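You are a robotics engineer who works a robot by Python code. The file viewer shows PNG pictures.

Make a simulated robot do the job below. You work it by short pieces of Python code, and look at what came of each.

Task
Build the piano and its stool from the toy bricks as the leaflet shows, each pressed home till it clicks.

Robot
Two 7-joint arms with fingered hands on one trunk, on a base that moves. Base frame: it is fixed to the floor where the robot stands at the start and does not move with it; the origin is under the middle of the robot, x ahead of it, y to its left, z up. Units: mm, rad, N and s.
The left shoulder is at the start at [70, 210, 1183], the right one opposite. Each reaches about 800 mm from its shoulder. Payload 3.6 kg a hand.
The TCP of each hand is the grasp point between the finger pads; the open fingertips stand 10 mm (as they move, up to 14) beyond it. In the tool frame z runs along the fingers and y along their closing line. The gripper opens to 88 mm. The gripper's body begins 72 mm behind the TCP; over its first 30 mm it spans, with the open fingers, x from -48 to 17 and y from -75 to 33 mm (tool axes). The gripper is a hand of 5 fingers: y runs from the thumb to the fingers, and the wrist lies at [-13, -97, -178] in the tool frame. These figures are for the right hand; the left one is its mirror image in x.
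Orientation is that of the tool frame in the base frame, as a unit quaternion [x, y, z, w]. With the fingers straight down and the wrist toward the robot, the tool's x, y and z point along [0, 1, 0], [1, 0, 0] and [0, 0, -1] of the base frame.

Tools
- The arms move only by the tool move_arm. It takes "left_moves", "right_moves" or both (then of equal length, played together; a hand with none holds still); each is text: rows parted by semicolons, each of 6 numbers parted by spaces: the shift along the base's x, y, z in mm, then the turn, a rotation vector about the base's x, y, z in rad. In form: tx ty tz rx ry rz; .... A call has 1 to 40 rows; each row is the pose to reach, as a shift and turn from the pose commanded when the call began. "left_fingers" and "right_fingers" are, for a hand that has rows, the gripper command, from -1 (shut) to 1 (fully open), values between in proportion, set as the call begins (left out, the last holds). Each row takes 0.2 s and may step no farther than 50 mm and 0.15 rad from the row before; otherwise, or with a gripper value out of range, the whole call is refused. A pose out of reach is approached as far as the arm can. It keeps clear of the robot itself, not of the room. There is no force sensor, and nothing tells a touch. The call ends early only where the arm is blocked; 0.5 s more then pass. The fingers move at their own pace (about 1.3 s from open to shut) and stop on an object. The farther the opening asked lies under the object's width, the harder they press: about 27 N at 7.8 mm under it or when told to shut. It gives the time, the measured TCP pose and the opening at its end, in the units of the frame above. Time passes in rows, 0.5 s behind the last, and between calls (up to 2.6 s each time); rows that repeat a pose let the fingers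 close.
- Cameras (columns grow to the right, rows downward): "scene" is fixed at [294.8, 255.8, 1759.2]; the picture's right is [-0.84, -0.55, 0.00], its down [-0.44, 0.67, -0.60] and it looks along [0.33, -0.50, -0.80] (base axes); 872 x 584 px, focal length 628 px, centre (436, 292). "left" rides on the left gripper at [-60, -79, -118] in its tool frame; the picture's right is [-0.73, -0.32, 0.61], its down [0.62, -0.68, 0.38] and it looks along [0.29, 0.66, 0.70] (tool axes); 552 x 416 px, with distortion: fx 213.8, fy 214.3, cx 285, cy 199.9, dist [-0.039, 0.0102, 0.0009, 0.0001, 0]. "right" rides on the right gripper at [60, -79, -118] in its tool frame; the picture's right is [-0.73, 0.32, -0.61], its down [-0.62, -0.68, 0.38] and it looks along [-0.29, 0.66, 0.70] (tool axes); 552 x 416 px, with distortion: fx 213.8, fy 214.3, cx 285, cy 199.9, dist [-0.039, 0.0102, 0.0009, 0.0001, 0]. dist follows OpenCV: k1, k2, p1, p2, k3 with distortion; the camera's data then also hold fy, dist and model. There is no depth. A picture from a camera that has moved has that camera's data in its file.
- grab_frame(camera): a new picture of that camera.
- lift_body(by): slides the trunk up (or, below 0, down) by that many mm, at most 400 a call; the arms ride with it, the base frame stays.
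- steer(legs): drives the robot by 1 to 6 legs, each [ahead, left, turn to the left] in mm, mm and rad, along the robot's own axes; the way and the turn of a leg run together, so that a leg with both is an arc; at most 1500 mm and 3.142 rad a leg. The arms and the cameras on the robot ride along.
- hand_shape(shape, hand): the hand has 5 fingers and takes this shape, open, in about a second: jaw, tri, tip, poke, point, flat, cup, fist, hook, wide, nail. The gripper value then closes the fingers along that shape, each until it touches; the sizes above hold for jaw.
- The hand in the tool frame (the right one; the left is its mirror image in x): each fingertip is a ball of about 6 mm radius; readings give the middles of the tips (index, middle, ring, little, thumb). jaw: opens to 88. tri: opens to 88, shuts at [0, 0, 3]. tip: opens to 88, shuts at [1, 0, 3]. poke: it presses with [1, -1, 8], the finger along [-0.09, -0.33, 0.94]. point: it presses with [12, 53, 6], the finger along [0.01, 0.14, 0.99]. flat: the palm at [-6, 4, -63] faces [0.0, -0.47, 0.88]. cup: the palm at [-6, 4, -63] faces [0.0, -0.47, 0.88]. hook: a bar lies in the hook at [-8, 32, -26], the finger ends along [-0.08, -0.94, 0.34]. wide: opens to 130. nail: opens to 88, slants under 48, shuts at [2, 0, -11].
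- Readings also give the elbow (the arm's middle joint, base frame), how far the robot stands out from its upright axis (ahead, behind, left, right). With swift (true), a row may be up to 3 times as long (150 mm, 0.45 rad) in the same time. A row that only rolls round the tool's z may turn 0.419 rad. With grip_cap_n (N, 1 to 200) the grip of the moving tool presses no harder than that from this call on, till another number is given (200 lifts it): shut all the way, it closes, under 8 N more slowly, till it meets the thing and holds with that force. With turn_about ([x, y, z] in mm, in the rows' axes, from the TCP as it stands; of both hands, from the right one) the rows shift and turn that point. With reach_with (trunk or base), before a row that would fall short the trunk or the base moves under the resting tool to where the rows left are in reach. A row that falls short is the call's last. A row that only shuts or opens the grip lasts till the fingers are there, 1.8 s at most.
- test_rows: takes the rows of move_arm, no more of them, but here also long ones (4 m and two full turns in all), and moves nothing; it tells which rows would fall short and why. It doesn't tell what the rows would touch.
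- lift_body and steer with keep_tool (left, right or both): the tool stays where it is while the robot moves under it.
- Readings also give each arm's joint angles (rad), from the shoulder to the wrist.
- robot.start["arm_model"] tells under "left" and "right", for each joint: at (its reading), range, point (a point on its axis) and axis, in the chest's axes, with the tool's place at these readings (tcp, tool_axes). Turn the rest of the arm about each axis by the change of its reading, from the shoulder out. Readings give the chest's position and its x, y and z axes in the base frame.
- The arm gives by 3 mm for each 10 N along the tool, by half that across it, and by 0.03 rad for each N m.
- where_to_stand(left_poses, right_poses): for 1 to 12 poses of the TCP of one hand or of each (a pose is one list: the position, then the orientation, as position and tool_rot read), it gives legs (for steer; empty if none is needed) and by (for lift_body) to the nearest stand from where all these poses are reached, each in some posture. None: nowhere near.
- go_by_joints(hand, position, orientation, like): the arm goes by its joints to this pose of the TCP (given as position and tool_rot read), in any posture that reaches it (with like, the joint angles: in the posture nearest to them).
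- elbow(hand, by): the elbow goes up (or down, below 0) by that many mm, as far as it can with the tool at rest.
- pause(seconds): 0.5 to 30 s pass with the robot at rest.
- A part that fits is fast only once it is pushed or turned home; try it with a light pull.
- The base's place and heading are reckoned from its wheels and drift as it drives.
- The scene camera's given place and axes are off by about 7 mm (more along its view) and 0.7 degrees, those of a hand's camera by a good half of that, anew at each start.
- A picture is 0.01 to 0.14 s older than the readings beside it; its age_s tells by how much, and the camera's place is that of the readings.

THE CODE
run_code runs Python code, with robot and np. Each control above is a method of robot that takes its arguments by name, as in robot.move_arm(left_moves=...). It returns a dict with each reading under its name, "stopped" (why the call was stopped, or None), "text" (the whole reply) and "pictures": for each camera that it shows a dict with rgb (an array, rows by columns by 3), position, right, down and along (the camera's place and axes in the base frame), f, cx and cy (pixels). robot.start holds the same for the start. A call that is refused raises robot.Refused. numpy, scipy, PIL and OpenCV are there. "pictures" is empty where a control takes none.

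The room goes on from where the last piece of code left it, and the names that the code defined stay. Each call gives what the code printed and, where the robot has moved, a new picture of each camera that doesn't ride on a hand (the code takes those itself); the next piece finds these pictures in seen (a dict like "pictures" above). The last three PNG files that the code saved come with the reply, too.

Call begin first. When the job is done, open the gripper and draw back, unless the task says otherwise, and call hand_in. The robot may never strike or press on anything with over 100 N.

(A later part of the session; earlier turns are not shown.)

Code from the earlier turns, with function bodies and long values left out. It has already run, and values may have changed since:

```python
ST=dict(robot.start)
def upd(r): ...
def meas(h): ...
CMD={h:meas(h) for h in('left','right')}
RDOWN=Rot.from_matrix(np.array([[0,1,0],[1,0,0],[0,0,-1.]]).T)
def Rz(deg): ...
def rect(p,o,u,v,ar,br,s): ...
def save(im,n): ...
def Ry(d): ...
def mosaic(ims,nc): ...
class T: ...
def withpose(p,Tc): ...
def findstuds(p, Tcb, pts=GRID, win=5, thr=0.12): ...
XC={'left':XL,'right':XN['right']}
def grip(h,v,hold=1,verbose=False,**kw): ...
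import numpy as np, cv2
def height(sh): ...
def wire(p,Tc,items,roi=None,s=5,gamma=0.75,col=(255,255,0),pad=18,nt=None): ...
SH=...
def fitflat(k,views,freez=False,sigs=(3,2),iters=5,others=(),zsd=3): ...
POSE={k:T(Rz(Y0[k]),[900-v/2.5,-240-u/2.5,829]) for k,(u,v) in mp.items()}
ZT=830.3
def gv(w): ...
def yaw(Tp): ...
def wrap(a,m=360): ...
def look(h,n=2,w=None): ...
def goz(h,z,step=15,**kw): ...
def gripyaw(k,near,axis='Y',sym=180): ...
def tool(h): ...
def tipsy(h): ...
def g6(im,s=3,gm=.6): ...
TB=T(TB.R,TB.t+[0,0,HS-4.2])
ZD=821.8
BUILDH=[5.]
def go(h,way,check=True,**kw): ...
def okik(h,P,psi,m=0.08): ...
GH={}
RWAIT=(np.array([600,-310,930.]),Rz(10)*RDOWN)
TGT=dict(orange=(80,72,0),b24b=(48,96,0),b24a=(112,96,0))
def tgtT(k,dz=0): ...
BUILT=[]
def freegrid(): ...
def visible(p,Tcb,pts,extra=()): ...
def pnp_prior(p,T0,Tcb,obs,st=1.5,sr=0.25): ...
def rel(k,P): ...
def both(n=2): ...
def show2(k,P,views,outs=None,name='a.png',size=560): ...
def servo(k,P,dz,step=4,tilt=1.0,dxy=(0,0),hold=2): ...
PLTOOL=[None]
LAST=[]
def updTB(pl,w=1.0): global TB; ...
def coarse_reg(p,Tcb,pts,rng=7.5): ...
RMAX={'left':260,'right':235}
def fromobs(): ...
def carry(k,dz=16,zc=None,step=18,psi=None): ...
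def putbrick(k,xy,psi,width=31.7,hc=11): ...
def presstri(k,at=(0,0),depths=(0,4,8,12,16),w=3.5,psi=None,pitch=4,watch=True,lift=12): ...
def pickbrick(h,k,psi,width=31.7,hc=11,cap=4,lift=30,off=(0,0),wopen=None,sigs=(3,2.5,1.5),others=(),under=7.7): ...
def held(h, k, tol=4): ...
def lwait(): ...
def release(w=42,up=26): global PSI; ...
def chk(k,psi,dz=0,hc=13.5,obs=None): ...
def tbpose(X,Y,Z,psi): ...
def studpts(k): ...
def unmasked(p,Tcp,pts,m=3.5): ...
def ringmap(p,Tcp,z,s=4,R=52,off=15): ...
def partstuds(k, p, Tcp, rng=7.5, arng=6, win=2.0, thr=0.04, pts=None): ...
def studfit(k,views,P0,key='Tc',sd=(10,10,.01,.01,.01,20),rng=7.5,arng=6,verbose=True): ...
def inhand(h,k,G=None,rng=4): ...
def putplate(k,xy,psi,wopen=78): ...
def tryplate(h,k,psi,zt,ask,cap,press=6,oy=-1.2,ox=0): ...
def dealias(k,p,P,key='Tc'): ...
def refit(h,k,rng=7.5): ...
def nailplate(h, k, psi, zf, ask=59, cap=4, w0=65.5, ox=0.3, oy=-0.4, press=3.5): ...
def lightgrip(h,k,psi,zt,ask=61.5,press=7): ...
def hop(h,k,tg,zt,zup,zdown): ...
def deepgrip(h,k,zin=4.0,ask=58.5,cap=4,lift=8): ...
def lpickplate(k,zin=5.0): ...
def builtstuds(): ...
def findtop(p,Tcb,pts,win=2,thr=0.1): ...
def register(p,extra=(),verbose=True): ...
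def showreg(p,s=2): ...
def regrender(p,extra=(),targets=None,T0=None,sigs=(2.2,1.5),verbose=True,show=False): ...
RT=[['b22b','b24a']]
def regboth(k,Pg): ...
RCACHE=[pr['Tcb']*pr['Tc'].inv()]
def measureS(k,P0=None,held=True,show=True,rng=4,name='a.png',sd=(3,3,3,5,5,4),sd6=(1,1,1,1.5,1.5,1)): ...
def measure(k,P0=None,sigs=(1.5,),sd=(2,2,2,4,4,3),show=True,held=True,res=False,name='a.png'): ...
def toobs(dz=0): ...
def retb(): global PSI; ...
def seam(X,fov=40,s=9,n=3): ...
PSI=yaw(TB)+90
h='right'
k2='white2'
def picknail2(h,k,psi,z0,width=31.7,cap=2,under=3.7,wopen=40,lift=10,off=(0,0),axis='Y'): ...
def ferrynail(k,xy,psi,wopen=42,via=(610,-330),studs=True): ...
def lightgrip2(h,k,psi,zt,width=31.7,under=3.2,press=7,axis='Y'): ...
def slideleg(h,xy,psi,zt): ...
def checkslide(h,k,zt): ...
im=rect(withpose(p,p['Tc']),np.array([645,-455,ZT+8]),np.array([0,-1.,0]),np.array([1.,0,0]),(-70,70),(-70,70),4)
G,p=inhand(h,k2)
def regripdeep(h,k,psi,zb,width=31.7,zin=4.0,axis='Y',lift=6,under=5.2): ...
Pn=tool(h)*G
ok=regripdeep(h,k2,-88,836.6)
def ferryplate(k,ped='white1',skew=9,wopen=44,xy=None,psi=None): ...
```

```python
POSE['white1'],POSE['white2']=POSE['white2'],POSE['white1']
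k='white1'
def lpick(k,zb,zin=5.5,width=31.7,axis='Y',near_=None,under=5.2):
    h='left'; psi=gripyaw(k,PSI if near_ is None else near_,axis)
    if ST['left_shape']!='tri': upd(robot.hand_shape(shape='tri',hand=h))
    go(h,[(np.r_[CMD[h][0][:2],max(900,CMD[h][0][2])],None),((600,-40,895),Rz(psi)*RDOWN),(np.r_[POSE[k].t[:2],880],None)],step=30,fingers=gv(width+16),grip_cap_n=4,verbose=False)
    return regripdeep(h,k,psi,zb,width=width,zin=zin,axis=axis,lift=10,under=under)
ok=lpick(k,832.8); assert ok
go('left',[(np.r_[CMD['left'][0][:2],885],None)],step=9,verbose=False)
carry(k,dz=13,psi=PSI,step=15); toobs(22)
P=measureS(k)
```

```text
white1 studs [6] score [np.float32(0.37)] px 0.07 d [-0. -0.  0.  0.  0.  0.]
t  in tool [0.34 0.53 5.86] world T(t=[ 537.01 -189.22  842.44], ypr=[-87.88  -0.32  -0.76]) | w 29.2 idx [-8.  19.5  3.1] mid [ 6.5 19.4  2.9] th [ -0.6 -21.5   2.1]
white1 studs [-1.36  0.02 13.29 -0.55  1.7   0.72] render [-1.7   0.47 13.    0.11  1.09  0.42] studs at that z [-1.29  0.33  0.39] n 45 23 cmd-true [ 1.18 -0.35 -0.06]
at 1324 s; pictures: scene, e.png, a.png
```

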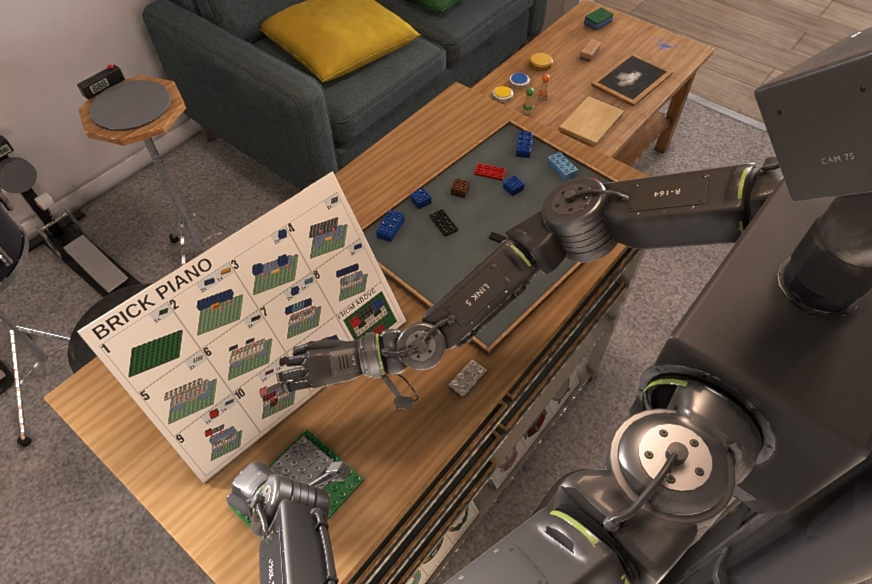

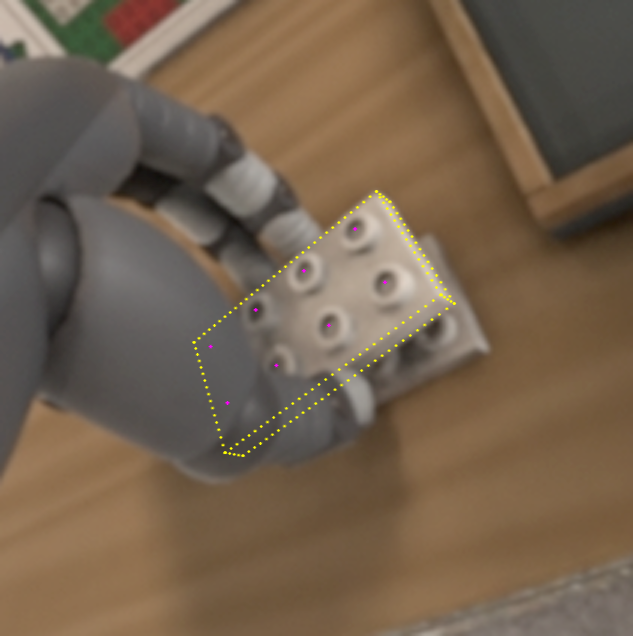

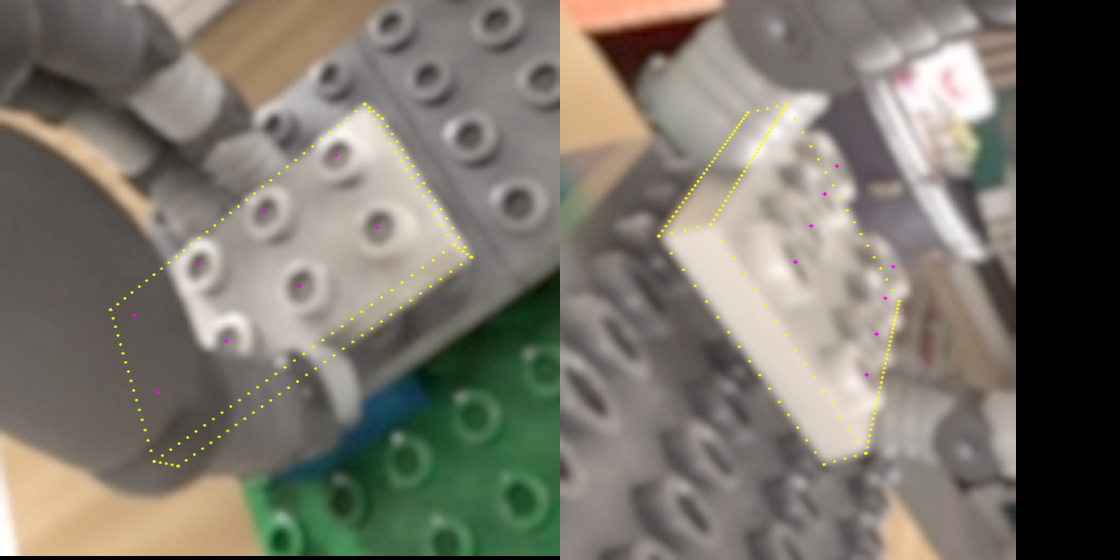

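```python
print(GH['left'])
for dz,t in((9.5,.7),(7.3,.5),(5.3,.3)):
    servo(k,P,dz,tilt=t); print('err',meas('left')[0]-CMD['left'][0]); P=measureS(k,show=False)
show2(k,P,LAST)
```

```text
T(t=[0.68 0.59 5.92], ypr=[179.75  -0.99 179.35])
err [-0.43  0.89  0.31]
white1 studs [-0.21 -0.03 10.17 -0.62  1.23  0.33] render [-0.32  0.28  9.84  0.19  0.23 -0.26] studs at that z [-0.02  0.33 -0.22] n 45 21 cmd-true [ 1.41 -0.68 -0.4 ]
err [ 1.17 -0.07  0.44]
white1 studs [-0.01 -0.53  8.04 -0.61  1.16  0.91] render [-0.14 -0.25  7.82  0.09  0.29  0.43] studs at that z [ 0.18 -0.26  0.42] n 45 21 cmd-true [ 1.35 -0.45 -0.86]
err [0.03 0.42 2.56]
white1 studs [-0.29  0.01  6.64 -0.25  0.88  0.4 ] render [-0.22  0.1   6.6   0.14 -0.25 -0.18] studs at that z [ 0.04  0.04 -0.1 ] n 45 20 cmd-true [ 1.51 -0.64 -2.09]
at 1326 s; pictures: scene, a.png
```

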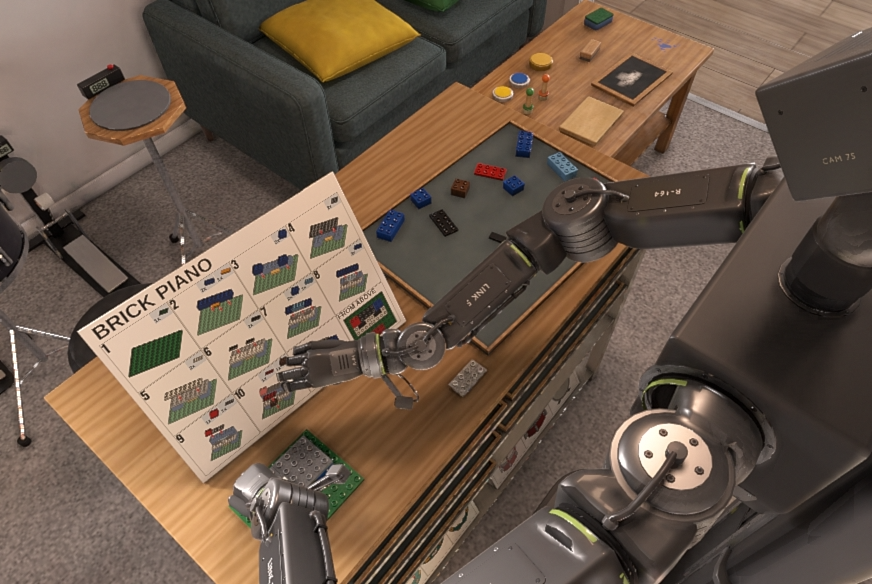

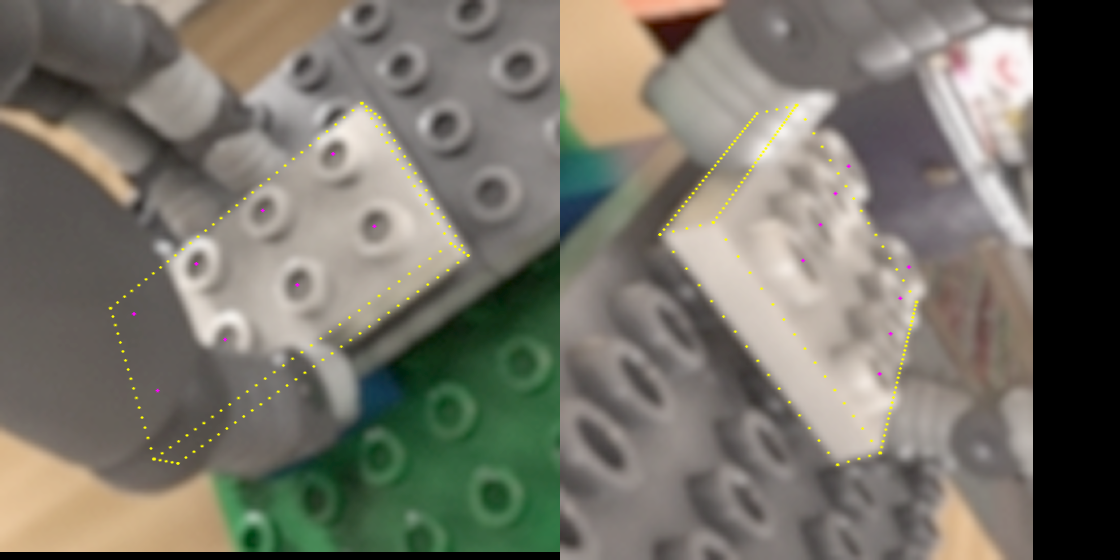

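```python
goz('left',CMD['left'][0][2]+1.9,hold=1); P=measureS(k,show=False)
e=rel(k,P)
if np.hypot(e[0],e[1])<0.55:
    grip('left',gv(33),hold=4); print(tipsy('left'))
    P=measureS(k,P0=tgtT(k,4.5),held=False)
```

```text
left at [651.4 149.3 866.9] err [-0.37  0.32  0.86] rot err [0.12 0.13 0.19] w 28.2 t 1326.5
white1 studs [-0.01 -0.63  7.11 -0.96  0.98  0.56] render [-0.17 -0.18  6.74 -0.01  0.15 -0.02] studs at that z [ 0.12 -0.2   0.04] n 45 20 cmd-true [ 1.4  -0.31 -0.37]
w 33.4 idx [-7.2 22.5  2.4] mid [ 6.7 22.6  2.8] th [ -0.4 -23.3   3.7]
white1 studs [ 0.09 -0.6   4.23  0.37 -0.37  0.24] render [-0.23 -0.13  3.78  1.36 -0.62 -0.03] studs at that z [ 0.01 -0.06 -0.05] n 44 20 cmd-true [ 1.29 -0.1  -0.4 ]
at 1328 s; pictures: scene, a.png
```

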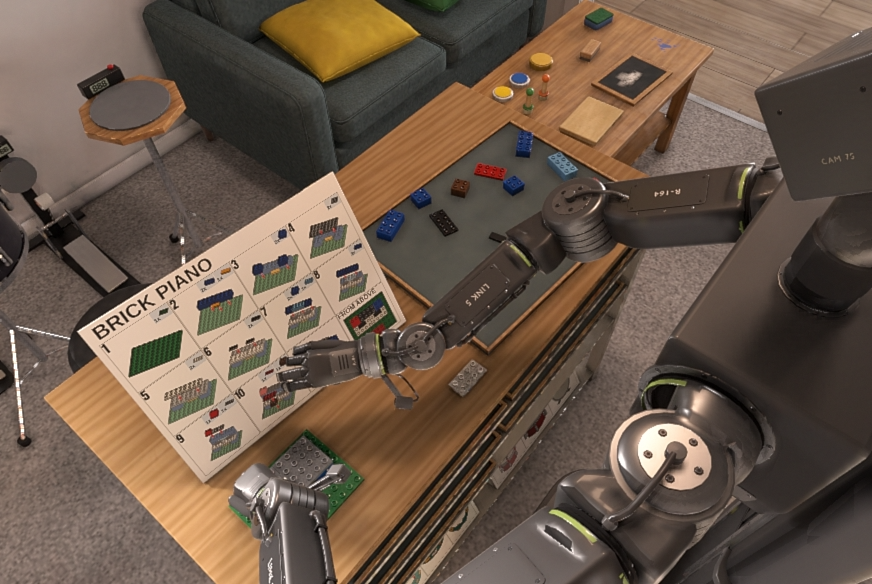

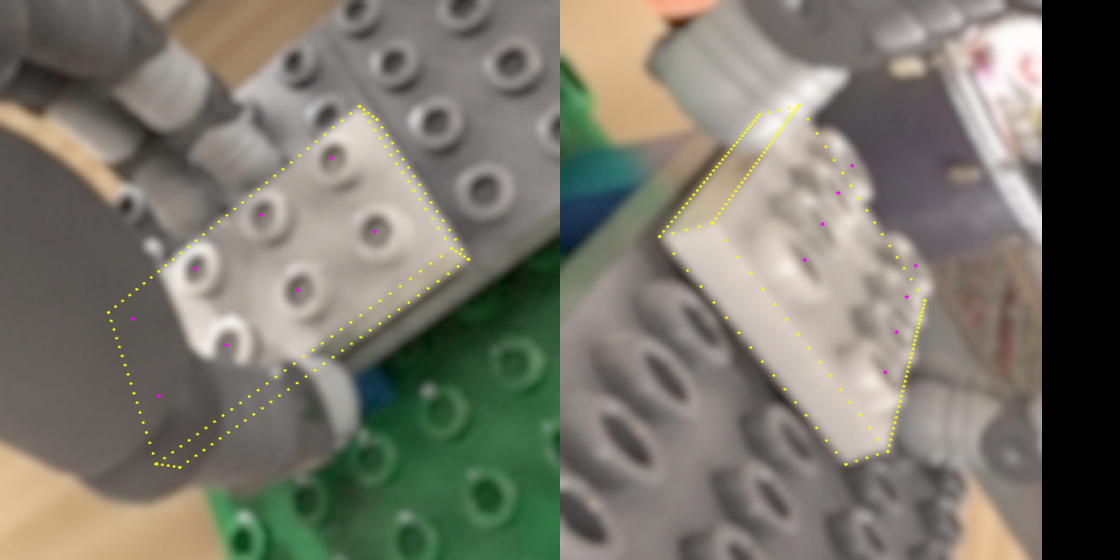

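```python
goz('left',CMD['left'][0][2]+0.6,verbose=False); release(w=38,up=16)
ims=presstri(k,at=(0,0),depths=(0,3,6,9,12),w=1.5); retb()
save(mosaic(ims,3),'e.png')
go('left',[(TB(np.array([20,64,68.])),None)],hold=1,verbose=False)
RCACHE[:]=[]
P=measureS(k,P0=tgtT(k,0.5),held=False,sd6=(1,1,2,2,2,1))
```

```text
white1 (0, 0) d0: z+2.1 F7 | d3: z+1.7 F16 | d6: z+1.9 F26 | d9: z-1.7 F24 | d12: z-1.2 F36 | w 3.9 idx [-7.5  7.6  3.3] mid [7.6 6.9 3.8] th [ 1.2 -6.4  1.3]
white1 studs [ 0.09 -0.33  0.33  0.22 -0.35 -0.23] render [-0.14  0.27 -0.32  1.31  0.56  0.01] studs at that z [-0.18  0.25  0.15] n 48 1 cmd-true [-0.61  0.21 -0.23]
at 1342 s; pictures: scene, e.png, a.png
```

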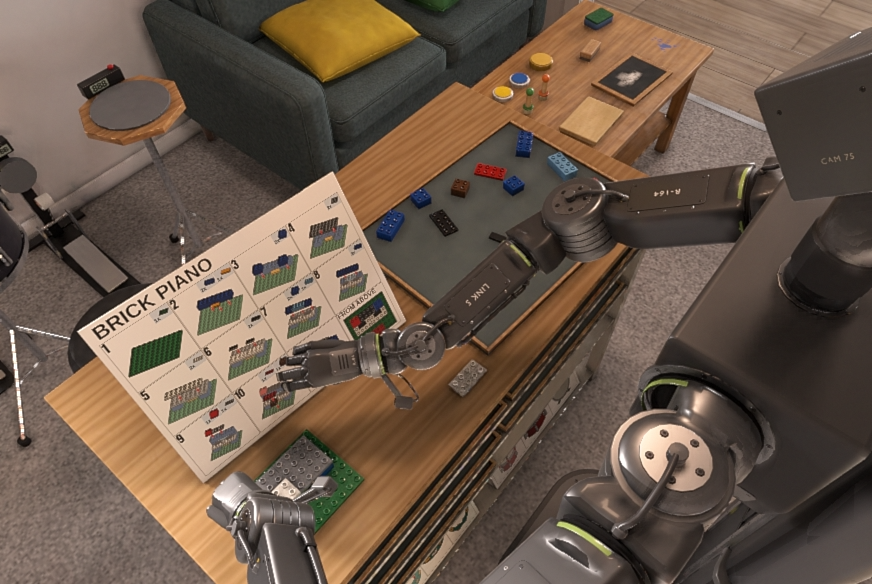

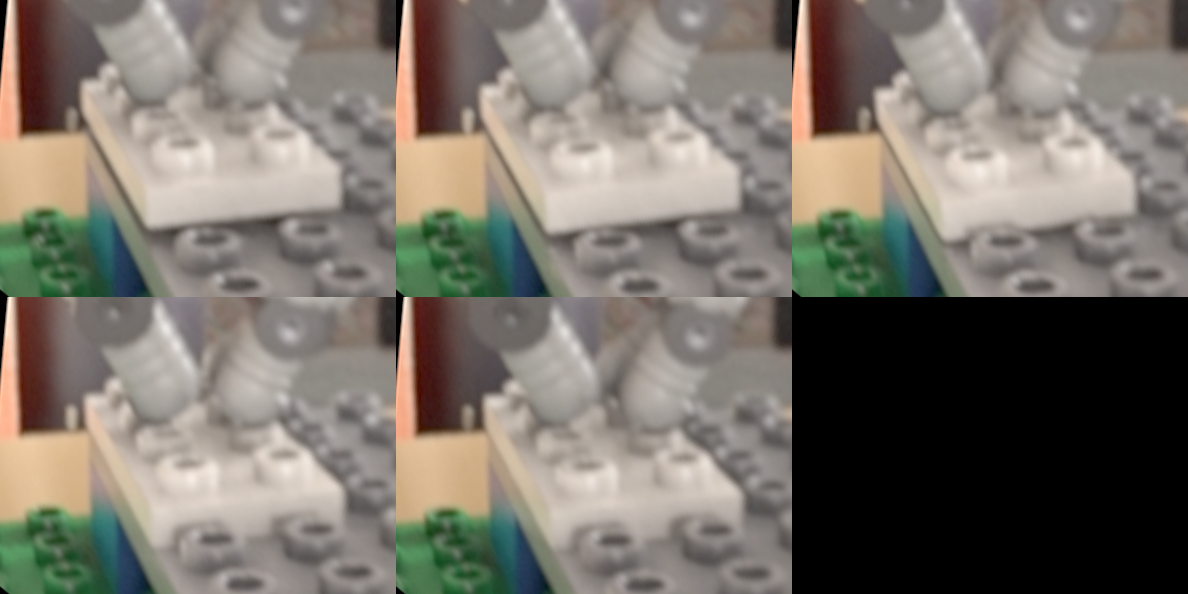

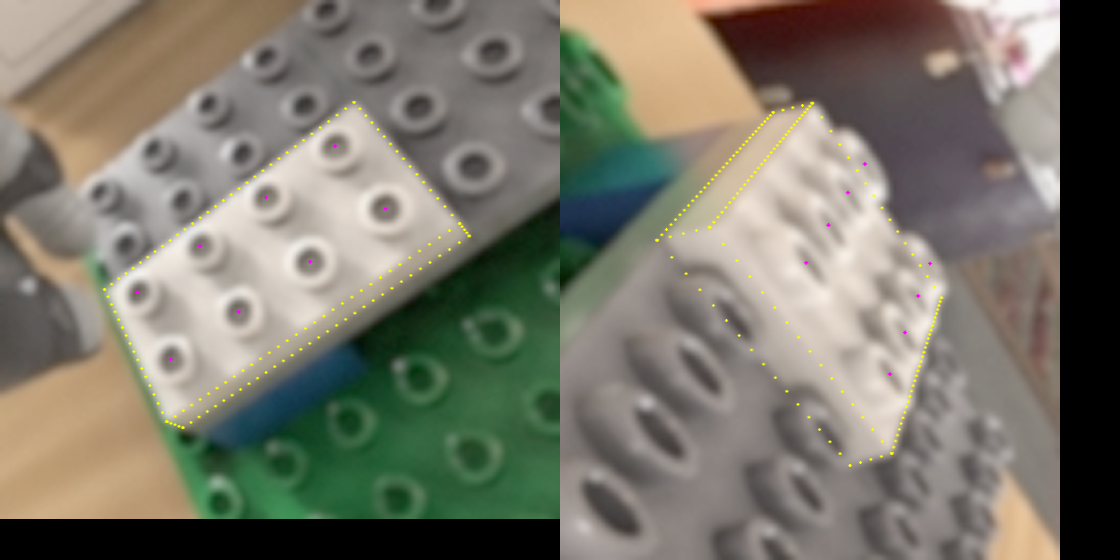

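```python
BUILT.append('white1'); updTB(LAST[0]); PSI=yaw(TB)+90; BUILDH[0]=37; print(TB)
lwait(); fromobs()
h='right'; k2='red'
go(h,[((600,-450,900),Rz(10)*RDOWN),((POSE['t1'].t[0]-5,POSE['t1'].t[1]-18,868),Rz(8)*RDOWN)],step=35,hold=2,fingers=gv(76),verbose=False)
p=look(h); fitflat('t1',[p],sigs=(3,2,1.2))
go(h,[(np.r_[CMD[h][0][:2],890],None),((745,-650,890),Rz(12)*RDOWN)],step=30,hold=2,verbose=False)
p=refit(h,k2); print(POSE[k2])
for o in('b22d','brown'): fitflat(o,[p],sigs=(3,2))
save(wire(p,p['Tc'],[(SH[o],POSE[o]) for o in(k2,'b22d','brown')],s=3,gamma=.7,pad=40),'e.png')
for P_,ps in(((762,-633,838),17),((760,-625,838),-54),((735,-583,838),-54),((700,-535,838),-50),((660,-515,838),4)): print(P_,ps,okik(h,np.array(P_,float),ps))
```

```text
T(t=[594.45 204.54 828.2 ], ypr=[-96.05   0.     0.  ])
t1 T(t=[ 650.29 -479.49  830.3 ], ypr=[5.48 0.   0.  ]) d [ 2.26 -0.24  0.62] sd [0.31 0.24 0.96] rms [1.6]
red studs [8] score [np.float32(0.35)] px 0.1 d [ 0. -0. -0.  0.  0.  0.]
T(t=[ 756.92 -632.18  830.3 ], ypr=[16.69  0.    0.  ])
b22d T(t=[ 691.57 -617.68  830.3 ], ypr=[-18.73   0.     0.  ]) d [ 1.41 -1.4   0.39] sd [0.06 0.06 0.19] rms [8.8]
brown T(t=[ 779.8  -550.12  830.3 ], ypr=[13.73  0.    0.  ]) d [ 0.22 -0.11  0.42] sd [0.09 0.1  0.32] rms [2.7]
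(762, -633, 838) 17 True
(760, -625, 838) -54 True
(735, -583, 838) -54 True
(700, -535, 838) -50 True
(660, -515, 838) 4 True
at 1352 s; pictures: scene, e.png
```

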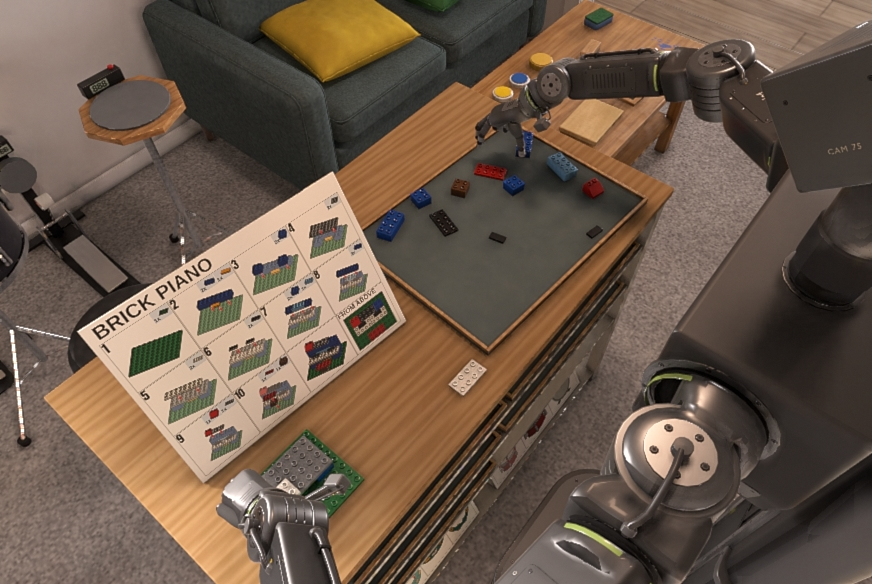

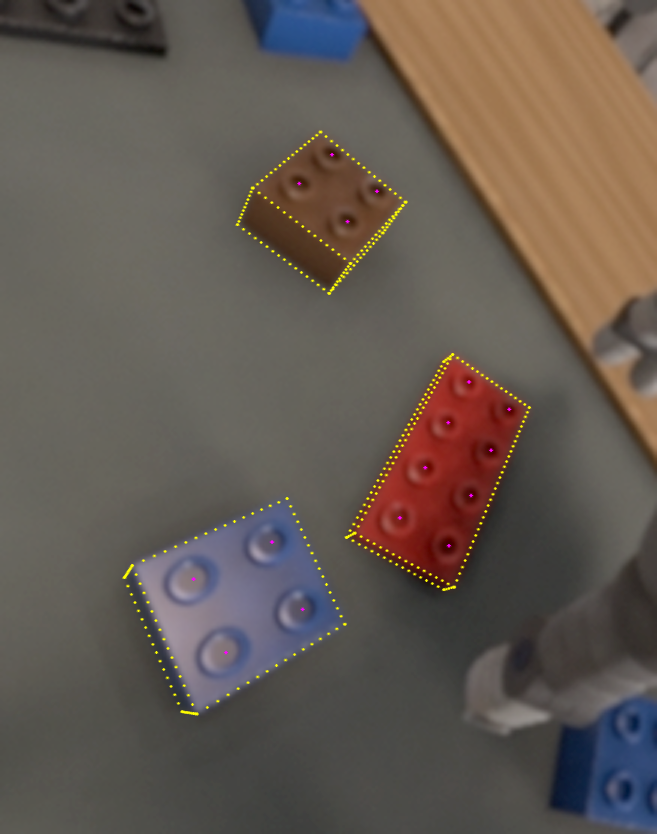

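```python
k2='b22d'
ims=pickbrick('right',k2,gripyaw(k2,-20,sym=90),wopen=43); ok=held('right',k2)
save(mosaic(ims,2),'e.png')
if ok:
    putbrick(k2,(632,-85),PSI); go('right',[(np.r_[CMD['right'][0][:2],900],None),RWAIT],step=30,verbose=False)
```

```text
b22d T(t=[ 691.92 -617.58  830.3 ], ypr=[-18.78   0.     0.  ]) d [ 0.35  0.1  -0.05] sd [0.1  0.1  0.36] rms [6.6]
b22d gap 28.8 w 30.2
 in hand: dz [-0.73] rms [6.9]
carried: gap 28.7
at 1376 s; pictures: scene, e.png
```

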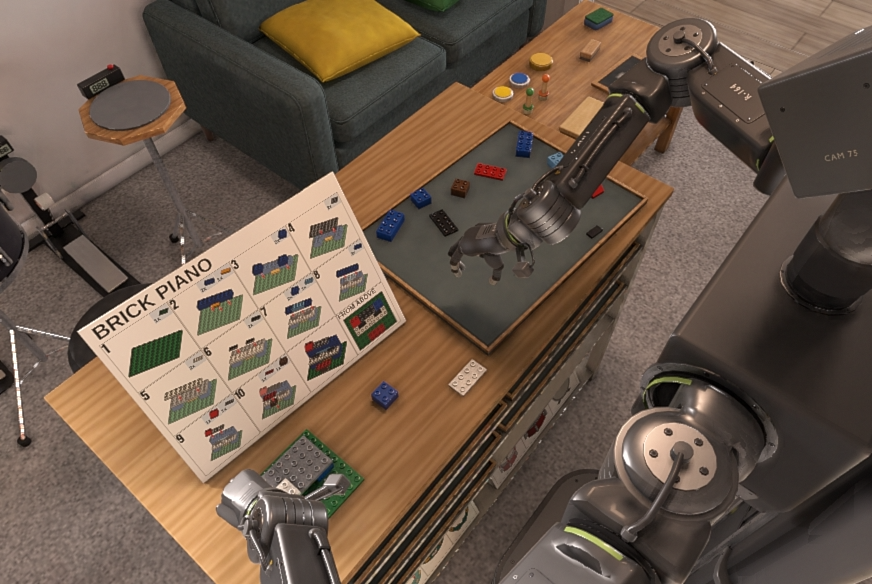

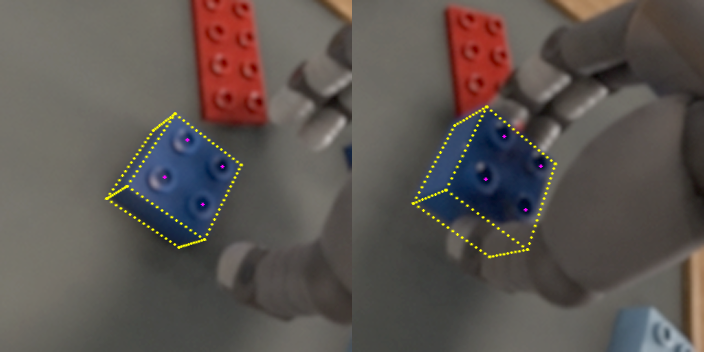

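```python
k2='red'
go(h,[((700,-520,900),Rz(12)*RDOWN)],step=35,verbose=False)
lightgrip2(h,k2,16.7,837.3,width=63.7,axis='X')
slideleg(h,(705,-595),11,837.3); slideleg(h,(655,-520),5.5,837.3)
ok=checkslide(h,k2,837.3)
grip(h,gv(76),hold=3)
if ok:
    lightgrip2(h,k2,5.5,837.3,width=63.7,axis='X')
    hop(h,k2,POSE['t1'].t[:2],837.3,848,843.5)
    G,p=inhand(h,k2); save(wire(p,p['Tc'],[(SH[k2],tool(h)*G)],s=3,gamma=.7,pad=60),'a.png')
```

```text
red studs [8] score [np.float32(0.39)] px 0.1 d [-0.01  0.   -0.    0.    0.    0.01]
w 62.0 idx [ 7.3 35.9  4. ] mid [-7.2 34.7  2.4] th [  0.4 -37.7   2.9]
t  in tool [-2.4  -0.38  8.94] world T(t=[ 654.85 -522.42  830.06], ypr=[6.29 0.26 0.2 ]) | w 58.3 idx [ 8.7 34.5  3.3] mid [-8.2 34.7  2.7] th [  0.2 -37.6   2.3]
red studs [8] score [np.float32(0.45)] px 0.09 d [-0.  0.  0. -0.  0. -0.]
w 59.9 idx [ 6.6 36.4  2.4] mid [-7.9 35.2  2.2] th [  0.6 -39.2   1.4]
t  in tool [-0.81  0.59  7.88] world T(t=[ 651.57 -480.16  835.62], ypr=[ 6.15 -0.22  0.31]) | w 60.2 idx [ 6.6 36.4  2.4] mid [-6.2 36.5  3.2] th [  0.6 -39.2   1.4]
at 1405 s; pictures: scene, e.png, a.png
```

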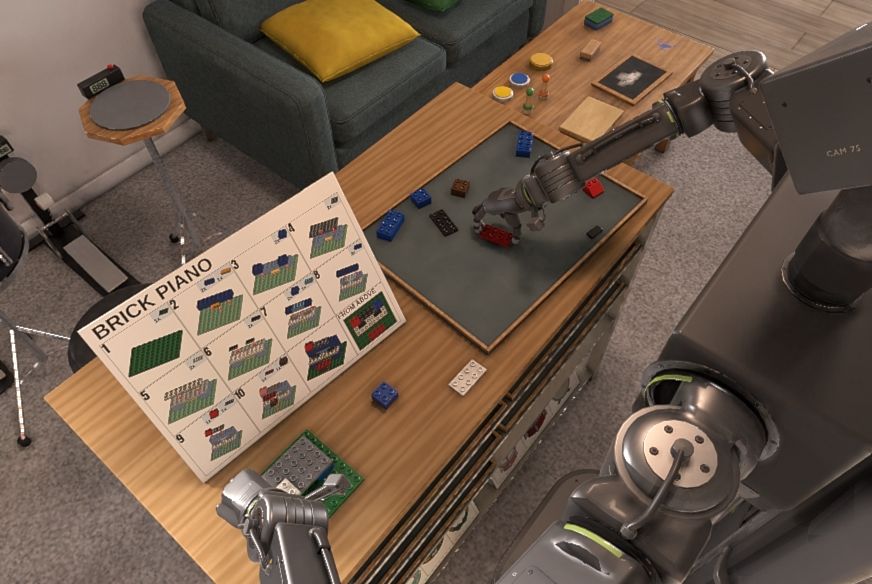

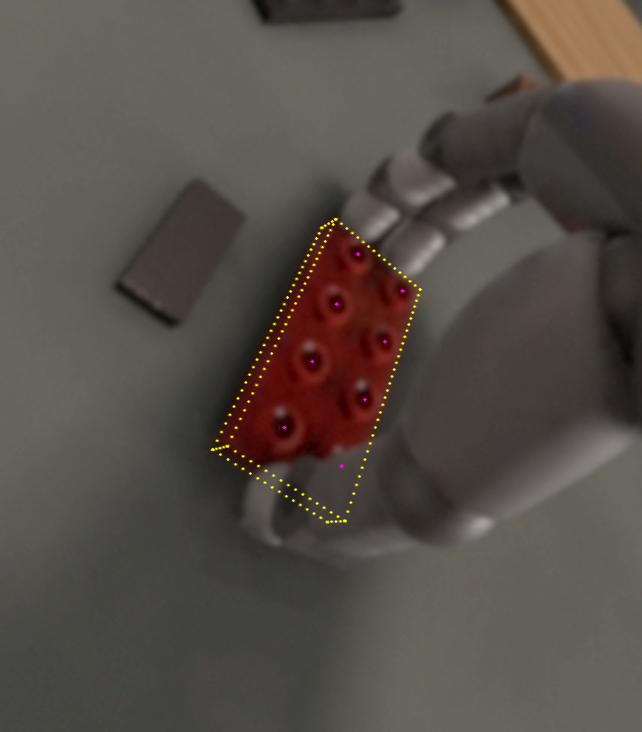

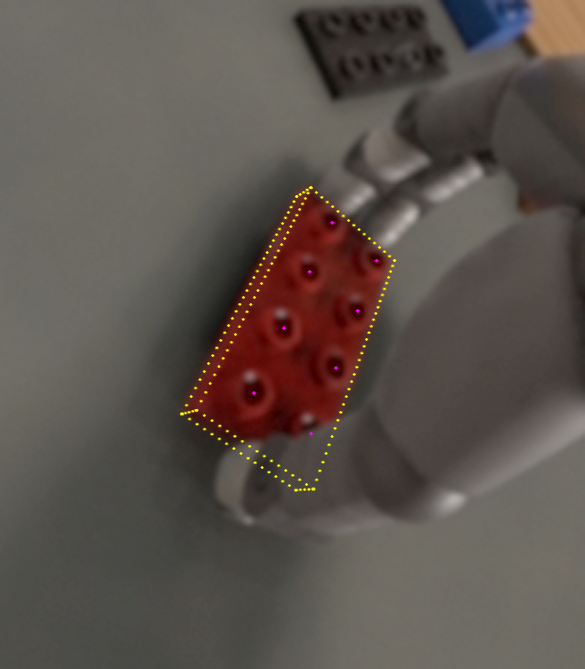

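```python
grip(h,gv(72),hold=3); Pn=tool(h)*G; POSE[k2]=T(Rz(yaw(Pn)),np.r_[POSE['t1'].t[:2],836.6])
ok=regripdeep(h,k2,-84,836.6,zin=4.5); print(ok)
if ok: save(ferryplate(k2,ped=None,xy=(592,-178),psi=PSI,wopen=40),'a.png')
```

```text
red studs [6] score [np.float32(0.47)] px 0.05 d [-0. -0. -0.  0. -0.  0.]
t  in tool [0.09 0.95 5.38] world T(t=[ 649.43 -482.09  841.72], ypr=[ 6.63 -1.05  0.52]) | w 28.4 idx [ 8.3 18.5  4.5] mid [-6.2 20.6  3.1] th [ -0.4 -20.9   2.9]
True
t  in tool [0.18 0.19 4.42] world T(t=[ 591.73 -177.83  830.58], ypr=[84.32 -0.37  0.37]) | w 27.8 idx [ 7.4 20.2  2.9] mid [-6.2 20.6  3.1] th [ -0.4 -20.9   2.9]
right at [ 591.  -178.3  829.4] err [-0.52 -0.31  0.2 ] rot err [ 0.01  0.16 -0.28] w 27.8 t 1425.0
red studs [5] score [np.float32(0.42)] px 0.1 d [ 0. -0.  0. -0.  0.  0.]
T(t=[ 592.89 -178.09  821.8 ], ypr=[84.46  0.    0.  ])
at 1430 s; pictures: scene, e.png, a.png
```

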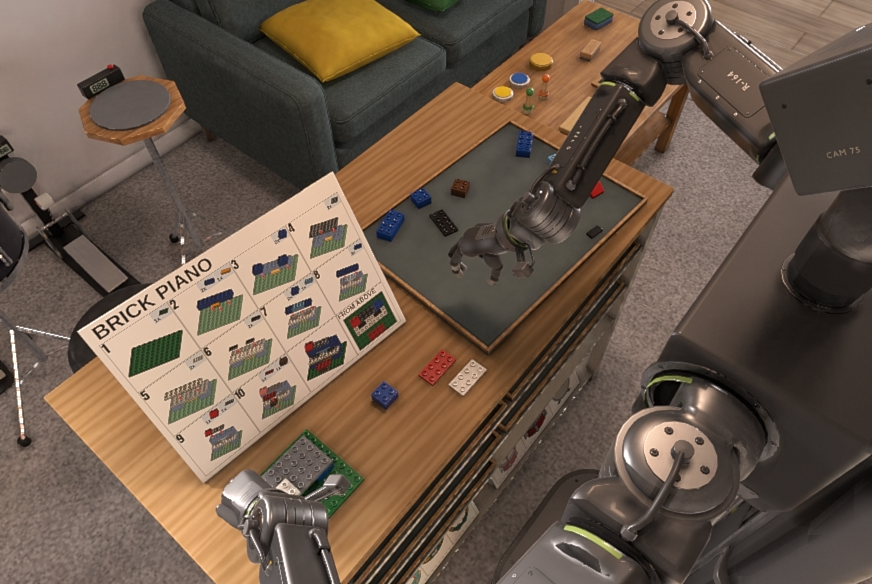

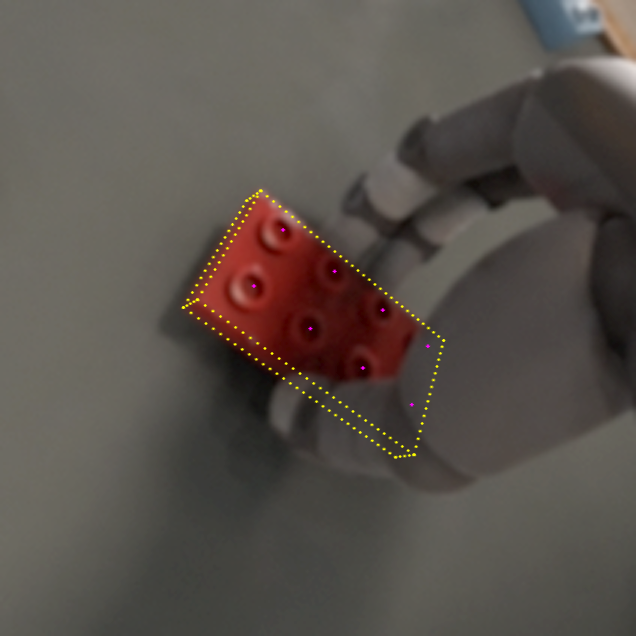

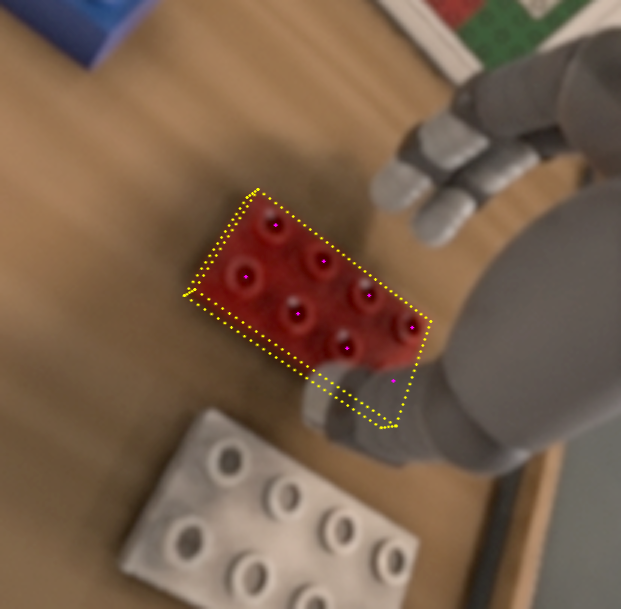

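```python
def hop(h,k,tg,zt,zup,zdown,dpsi=0):
    Q=Rz(dpsi)*CMD[h][1]; tg=np.array(tg)-Q.apply(GH[h].t)[:2]; P0_=CMD[h][0].copy()
    go(h,[(np.r_[P0_[:2],zt+4],None),(np.r_[0.9*P0_[:2]+0.1*tg,zup],None),(np.r_[tg,zup],Q),(np.r_[tg,zdown],None)],step=11,hold=1,verbose=False)
k='white2'; h='left'
go(h,[((600,-40,895),Rz(-60)*RDOWN),((540,-180,885),Rz(PSI-90)*RDOWN)],step=30,fingers=gv(76),verbose=False)
lightgrip2(h,k,PSI-90,830.1,width=63.7,axis='X')
hop(h,k,POSE['red'].t[:2],830.1,845.5,840.8,dpsi=wrap(yaw(POSE['red'])+8-yaw(POSE[k]),180))
G,p=inhand(h,k); save(wire(p,p['Tc'],[(SH[k],tool(h)*G)],s=3,gamma=.7,pad=60),'a.png')
```

```text
white2 studs [8] score [np.float32(0.43)] px 0.11 d [-0. -0.  0.  0.  0. -0.]
w 60.8 idx [-7.4 35.7  4.3] mid [ 6.4 35.4  2.3] th [  0.4 -38.6   1.1]
t  in tool [ 3.45 -0.89  7.44] world T(t=[ 596.33 -177.65  833.36], ypr=[-93.77   7.04  -2.83]) | w 64.3 idx [-8.7 37.1  4.7] mid [ 6.8 36.3  2.9] th [  0.1 -36.8   2.7]
at 1442 s; pictures: scene, a.png
```

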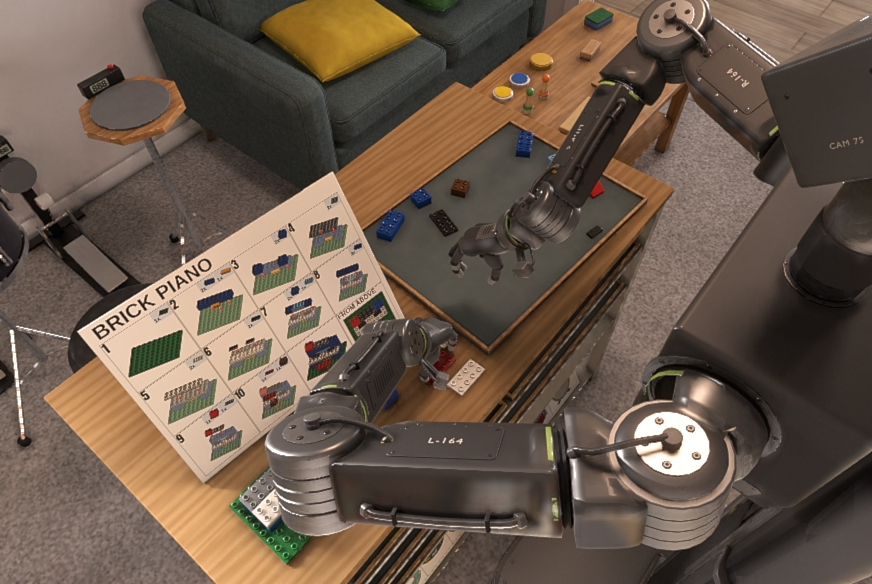

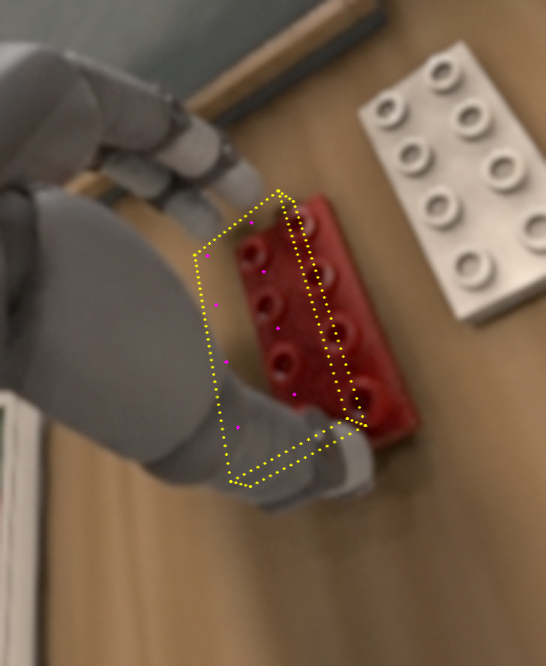

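```python
def lightgrip2(h,k,psi,zt,width=31.7,under=3.2,press=7,axis='Y',pitch=0):
    go(h,[(np.r_[CMD[h][0][:2],max(CMD[h][0][2],zt+28)],None),(np.r_[POSE[k].t[:2],zt+28],Rz(psi)*RDOWN),(np.r_[POSE[k].t[:2],zt+22],None)],fingers=gv(width+14),hold=2,step=25,grip_cap_n=4,verbose=False)
    refit(h,k); psi=gripyaw(k,psi,axis); Q=Rz(psi)*Ry(-pitch)*RDOWN; xy=(POSE[k].t-Q.apply([0,-0.6,3]))[:2]
    go(h,[(np.r_[xy,zt+16],Q)],fingers=gv(width+7),hold=2,verbose=False)
    goz(h,zt,step=4,hold=1,verbose=False); print('down err',meas(h)[0]-CMD[h][0])
    if meas(h)[0][2]-zt>2.2: goz(h,zt+26); raise RuntimeError('blocked')
    grip(h,gv(width-under),hold=4); goz(h,zt-press,step=2.5,verbose=False); print(tipsy(h),meas(h)[0][2])
    GH[h]=T(Q,np.r_[xy,zt+0.8]).inv()*POSE[k]
goz(h,860,step=10,fingers=gv(76),verbose=False)
POSE[k]=T(POSE[k].q,POSE[k].t+[3,0,0])
lightgrip2(h,k,PSI-90,829.8,width=63.7,axis='X',pitch=1.8)
goz(h,836,step=3,hold=1,verbose=False); G,p=inhand(h,k); save(wire(p,p['Tc'],[(SH[k],tool(h)*G)],s=3,gamma=.7,pad=60),'a.png')
```

```text
white2 studs [7] score [np.float32(0.43)] px 0.2 d [-0. -0.  0.  0. -0. -0.]
down err [0.77 1.28 0.3 ]
w 58.8 idx [-6.5 35.1  2.8] mid [ 7.3 35.9  2.1] th [ -0.3 -39.8   2. ] 829.0
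t  in tool [-0.91 -1.12  8.45] world T(t=[ 538.31 -186.54  827.51], ypr=[-95.99  -1.09  -0.29]) | w 59.5 idx [-6.5 35.1  2.8] mid [ 7.3 35.9  2.1] th [ -0.4 -38.1   2.3]
at 1452 s; pictures: scene, a.png
```

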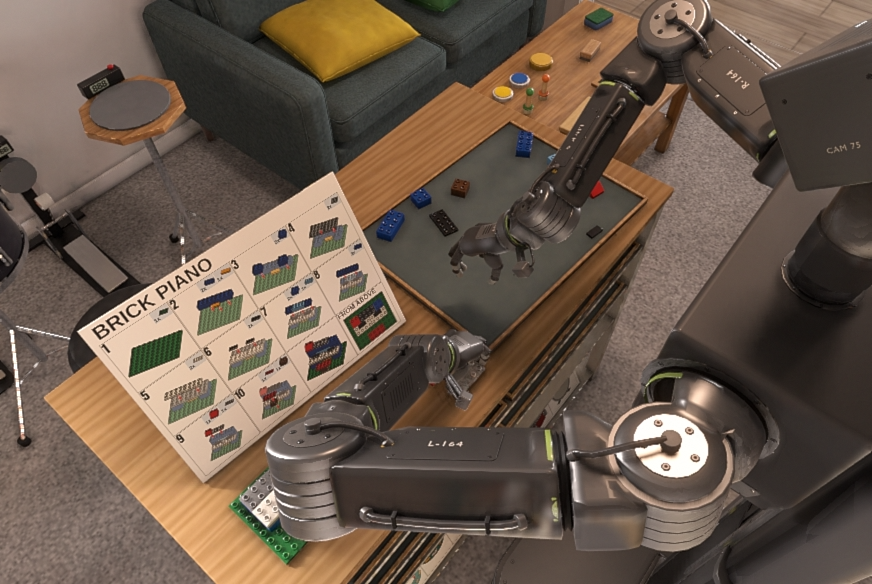

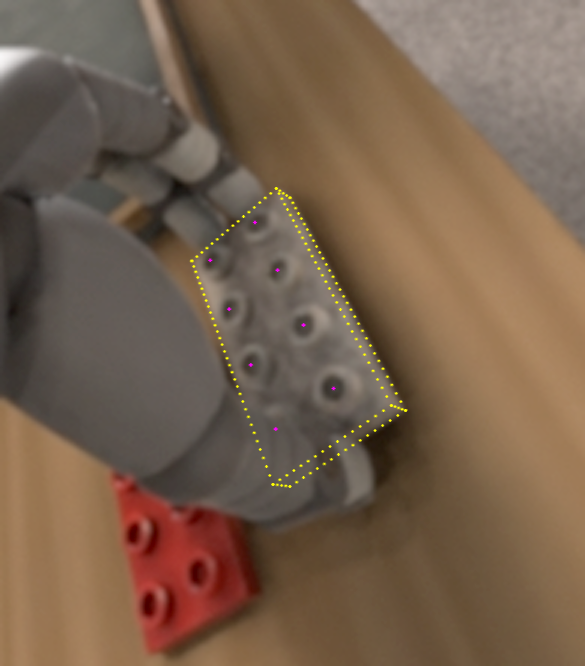

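```python
hop(h,k,POSE['red'].t[:2],833,845,841,dpsi=wrap(yaw(POSE['red'])+8-yaw(POSE[k]),180))
G,p=inhand(h,k); save(wire(p,p['Tc'],[(SH[k],tool(h)*G)],s=3,gamma=.7,pad=60),'a.png')
```

```text
t  in tool [-0.51 -0.46  9.3 ] world T(t=[ 592.39 -178.45  831.69], ypr=[-87.52  -1.68   0.02]) | w 59.5 idx [-6.5 35.1  2.8] mid [ 7.3 35.9  2.1] th [ -0.4 -38.1   2.3]
at 1454 s; pictures: scene, a.png
```

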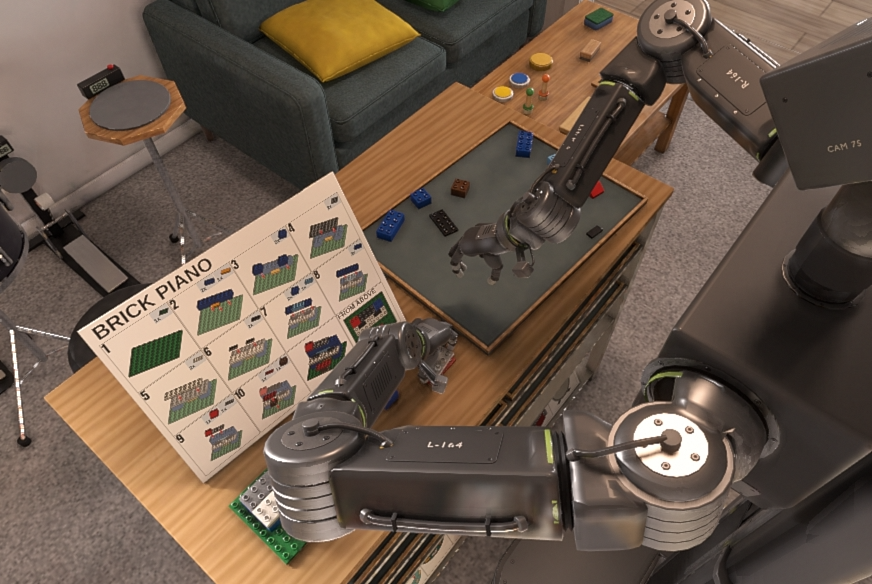

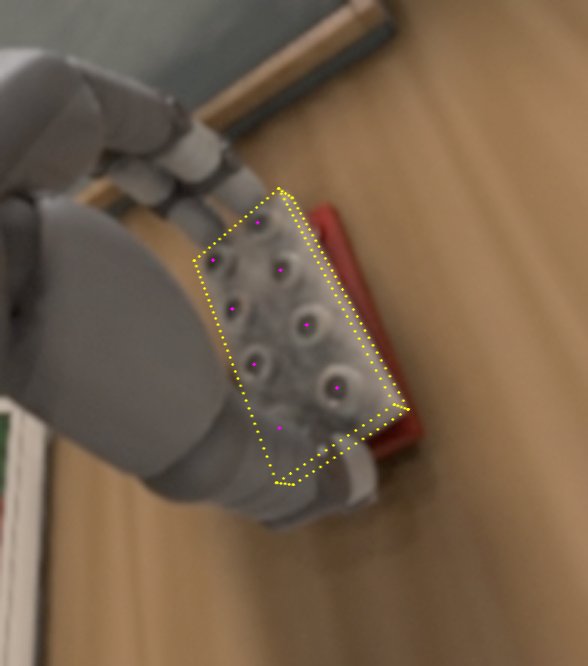

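```python
def register(p,extra=(),verbose=True,Tinit=None):
    T0=Tinit or TB.inv()*p['Tc']
    def pts_(Tcb,g):
        if len(g)==0: return g
        pts=visible(p,Tcb,g,extra); return pts[np.linalg.norm(pts-Tcb.t,axis=1)<RMAX[p['name']]]
    g=pts_(T0,freegrid()); Tcb=T0
    if len(g)>=8 and Tinit is None:
        Tcb=coarse_reg(p,T0,g)
        if np.linalg.norm((T0*Tcb.inv())((80,64,0))-[80,64,0])>2.5: T0=Tcb
    for w in(2.8,1.5):
        g=pts_(Tcb,freegrid()); b=pts_(Tcb,builtstuds())
        obs=(findstuds(p,Tcb,g,w,thr=0.1) if len(g) else [])+(findtop(p,Tcb,b,w) if len(b) else [])
        if len(obs)<2: e=9; break
        Tcb,e=pnp_prior(p,T0,Tcb,obs)
    p['Tcb']=Tcb; p['obs']=obs; D=TB.inv()*p['Tc']*Tcb.inv()
    if verbose: print(' reg',p['name'],len(obs),'studs',round(e,2),'px; plate centre seen off by',D((80,64,0))-[80,64,0],'rot',D.vec()[3:])
    return Tcb
def regboth(k,Pg):
    pl,pr=both(); ex=[(SH[k],Pg)] if k else []
    register(pl,ex,verbose=False)
    Tn=pl['Tc']*pl['Tcb'].inv(); c=np.array([80,64,0.]); cw=Tn(c); cw[2]=TB.t[2]; Tn=T(Rz(yaw(Tn)),cw-Rz(yaw(Tn)).apply(c))
    T0=T(t=RDELTA[0])*Tn.inv()*pr['Tc']
    register(pr,ex,verbose=False,Tinit=T0)
    if len(pr['obs'])<8: regrender(pr,ex,RT[0],T0=T0,sigs=(2.2,1.5),verbose=False)
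    c=np.array(TGT[k],float) if k else c
    RDELTA[0]=(pr['Tcb']*(Tn.inv()*pr['Tc']).inv())(c)-c
    PLTOOL[0]=pl['Tcb']*XC['left'].inv(); return pl,pr
RDELTA=[np.array([0.3,0.6,0.0])]
grip(h,gv(72),hold=3); Pn=tool(h)*G; POSE[k]=T(Rz(yaw(Pn)),np.r_[Pn.t[:2],832.8])
goz(h,875,step=10,verbose=False)
ok=regripdeep(h,k,gripyaw(k,PSI),832.8,zin=5.5,lift=10); assert ok
go('left',[(np.r_[CMD['left'][0][:2],890],None)],step=9,verbose=False)
carry(k,dz=15,psi=PSI,step=15); toobs(22)
P=measureS(k); print(RDELTA)
```

```text
white2 studs [6] score [np.float32(0.36)] px 0.08 d [ 0.  0. -0. -0. -0. -0.]
t  in tool [0.42 0.49 6.79] world T(t=[ 593.95 -177.33  841.51], ypr=[-89.06  -1.35  -1.17]) | w 29.7 idx [-6.9 20.1  3.1] mid [ 7.4 20.8  3.6] th [  0.  -20.3   2.5]
white2 studs [-0.52 -0.59 14.24  0.11  2.69  0.06] render [-0.54 -0.56 14.34  0.39  2.12  0.04] studs at that z [-0.32 -0.65 -0.15] n 33 7 cmd-true [0.44 0.3  0.39]
[array([ 1.73,  1.64, -0.83])]
at 1478 s; pictures: scene, e.png, a.png
```

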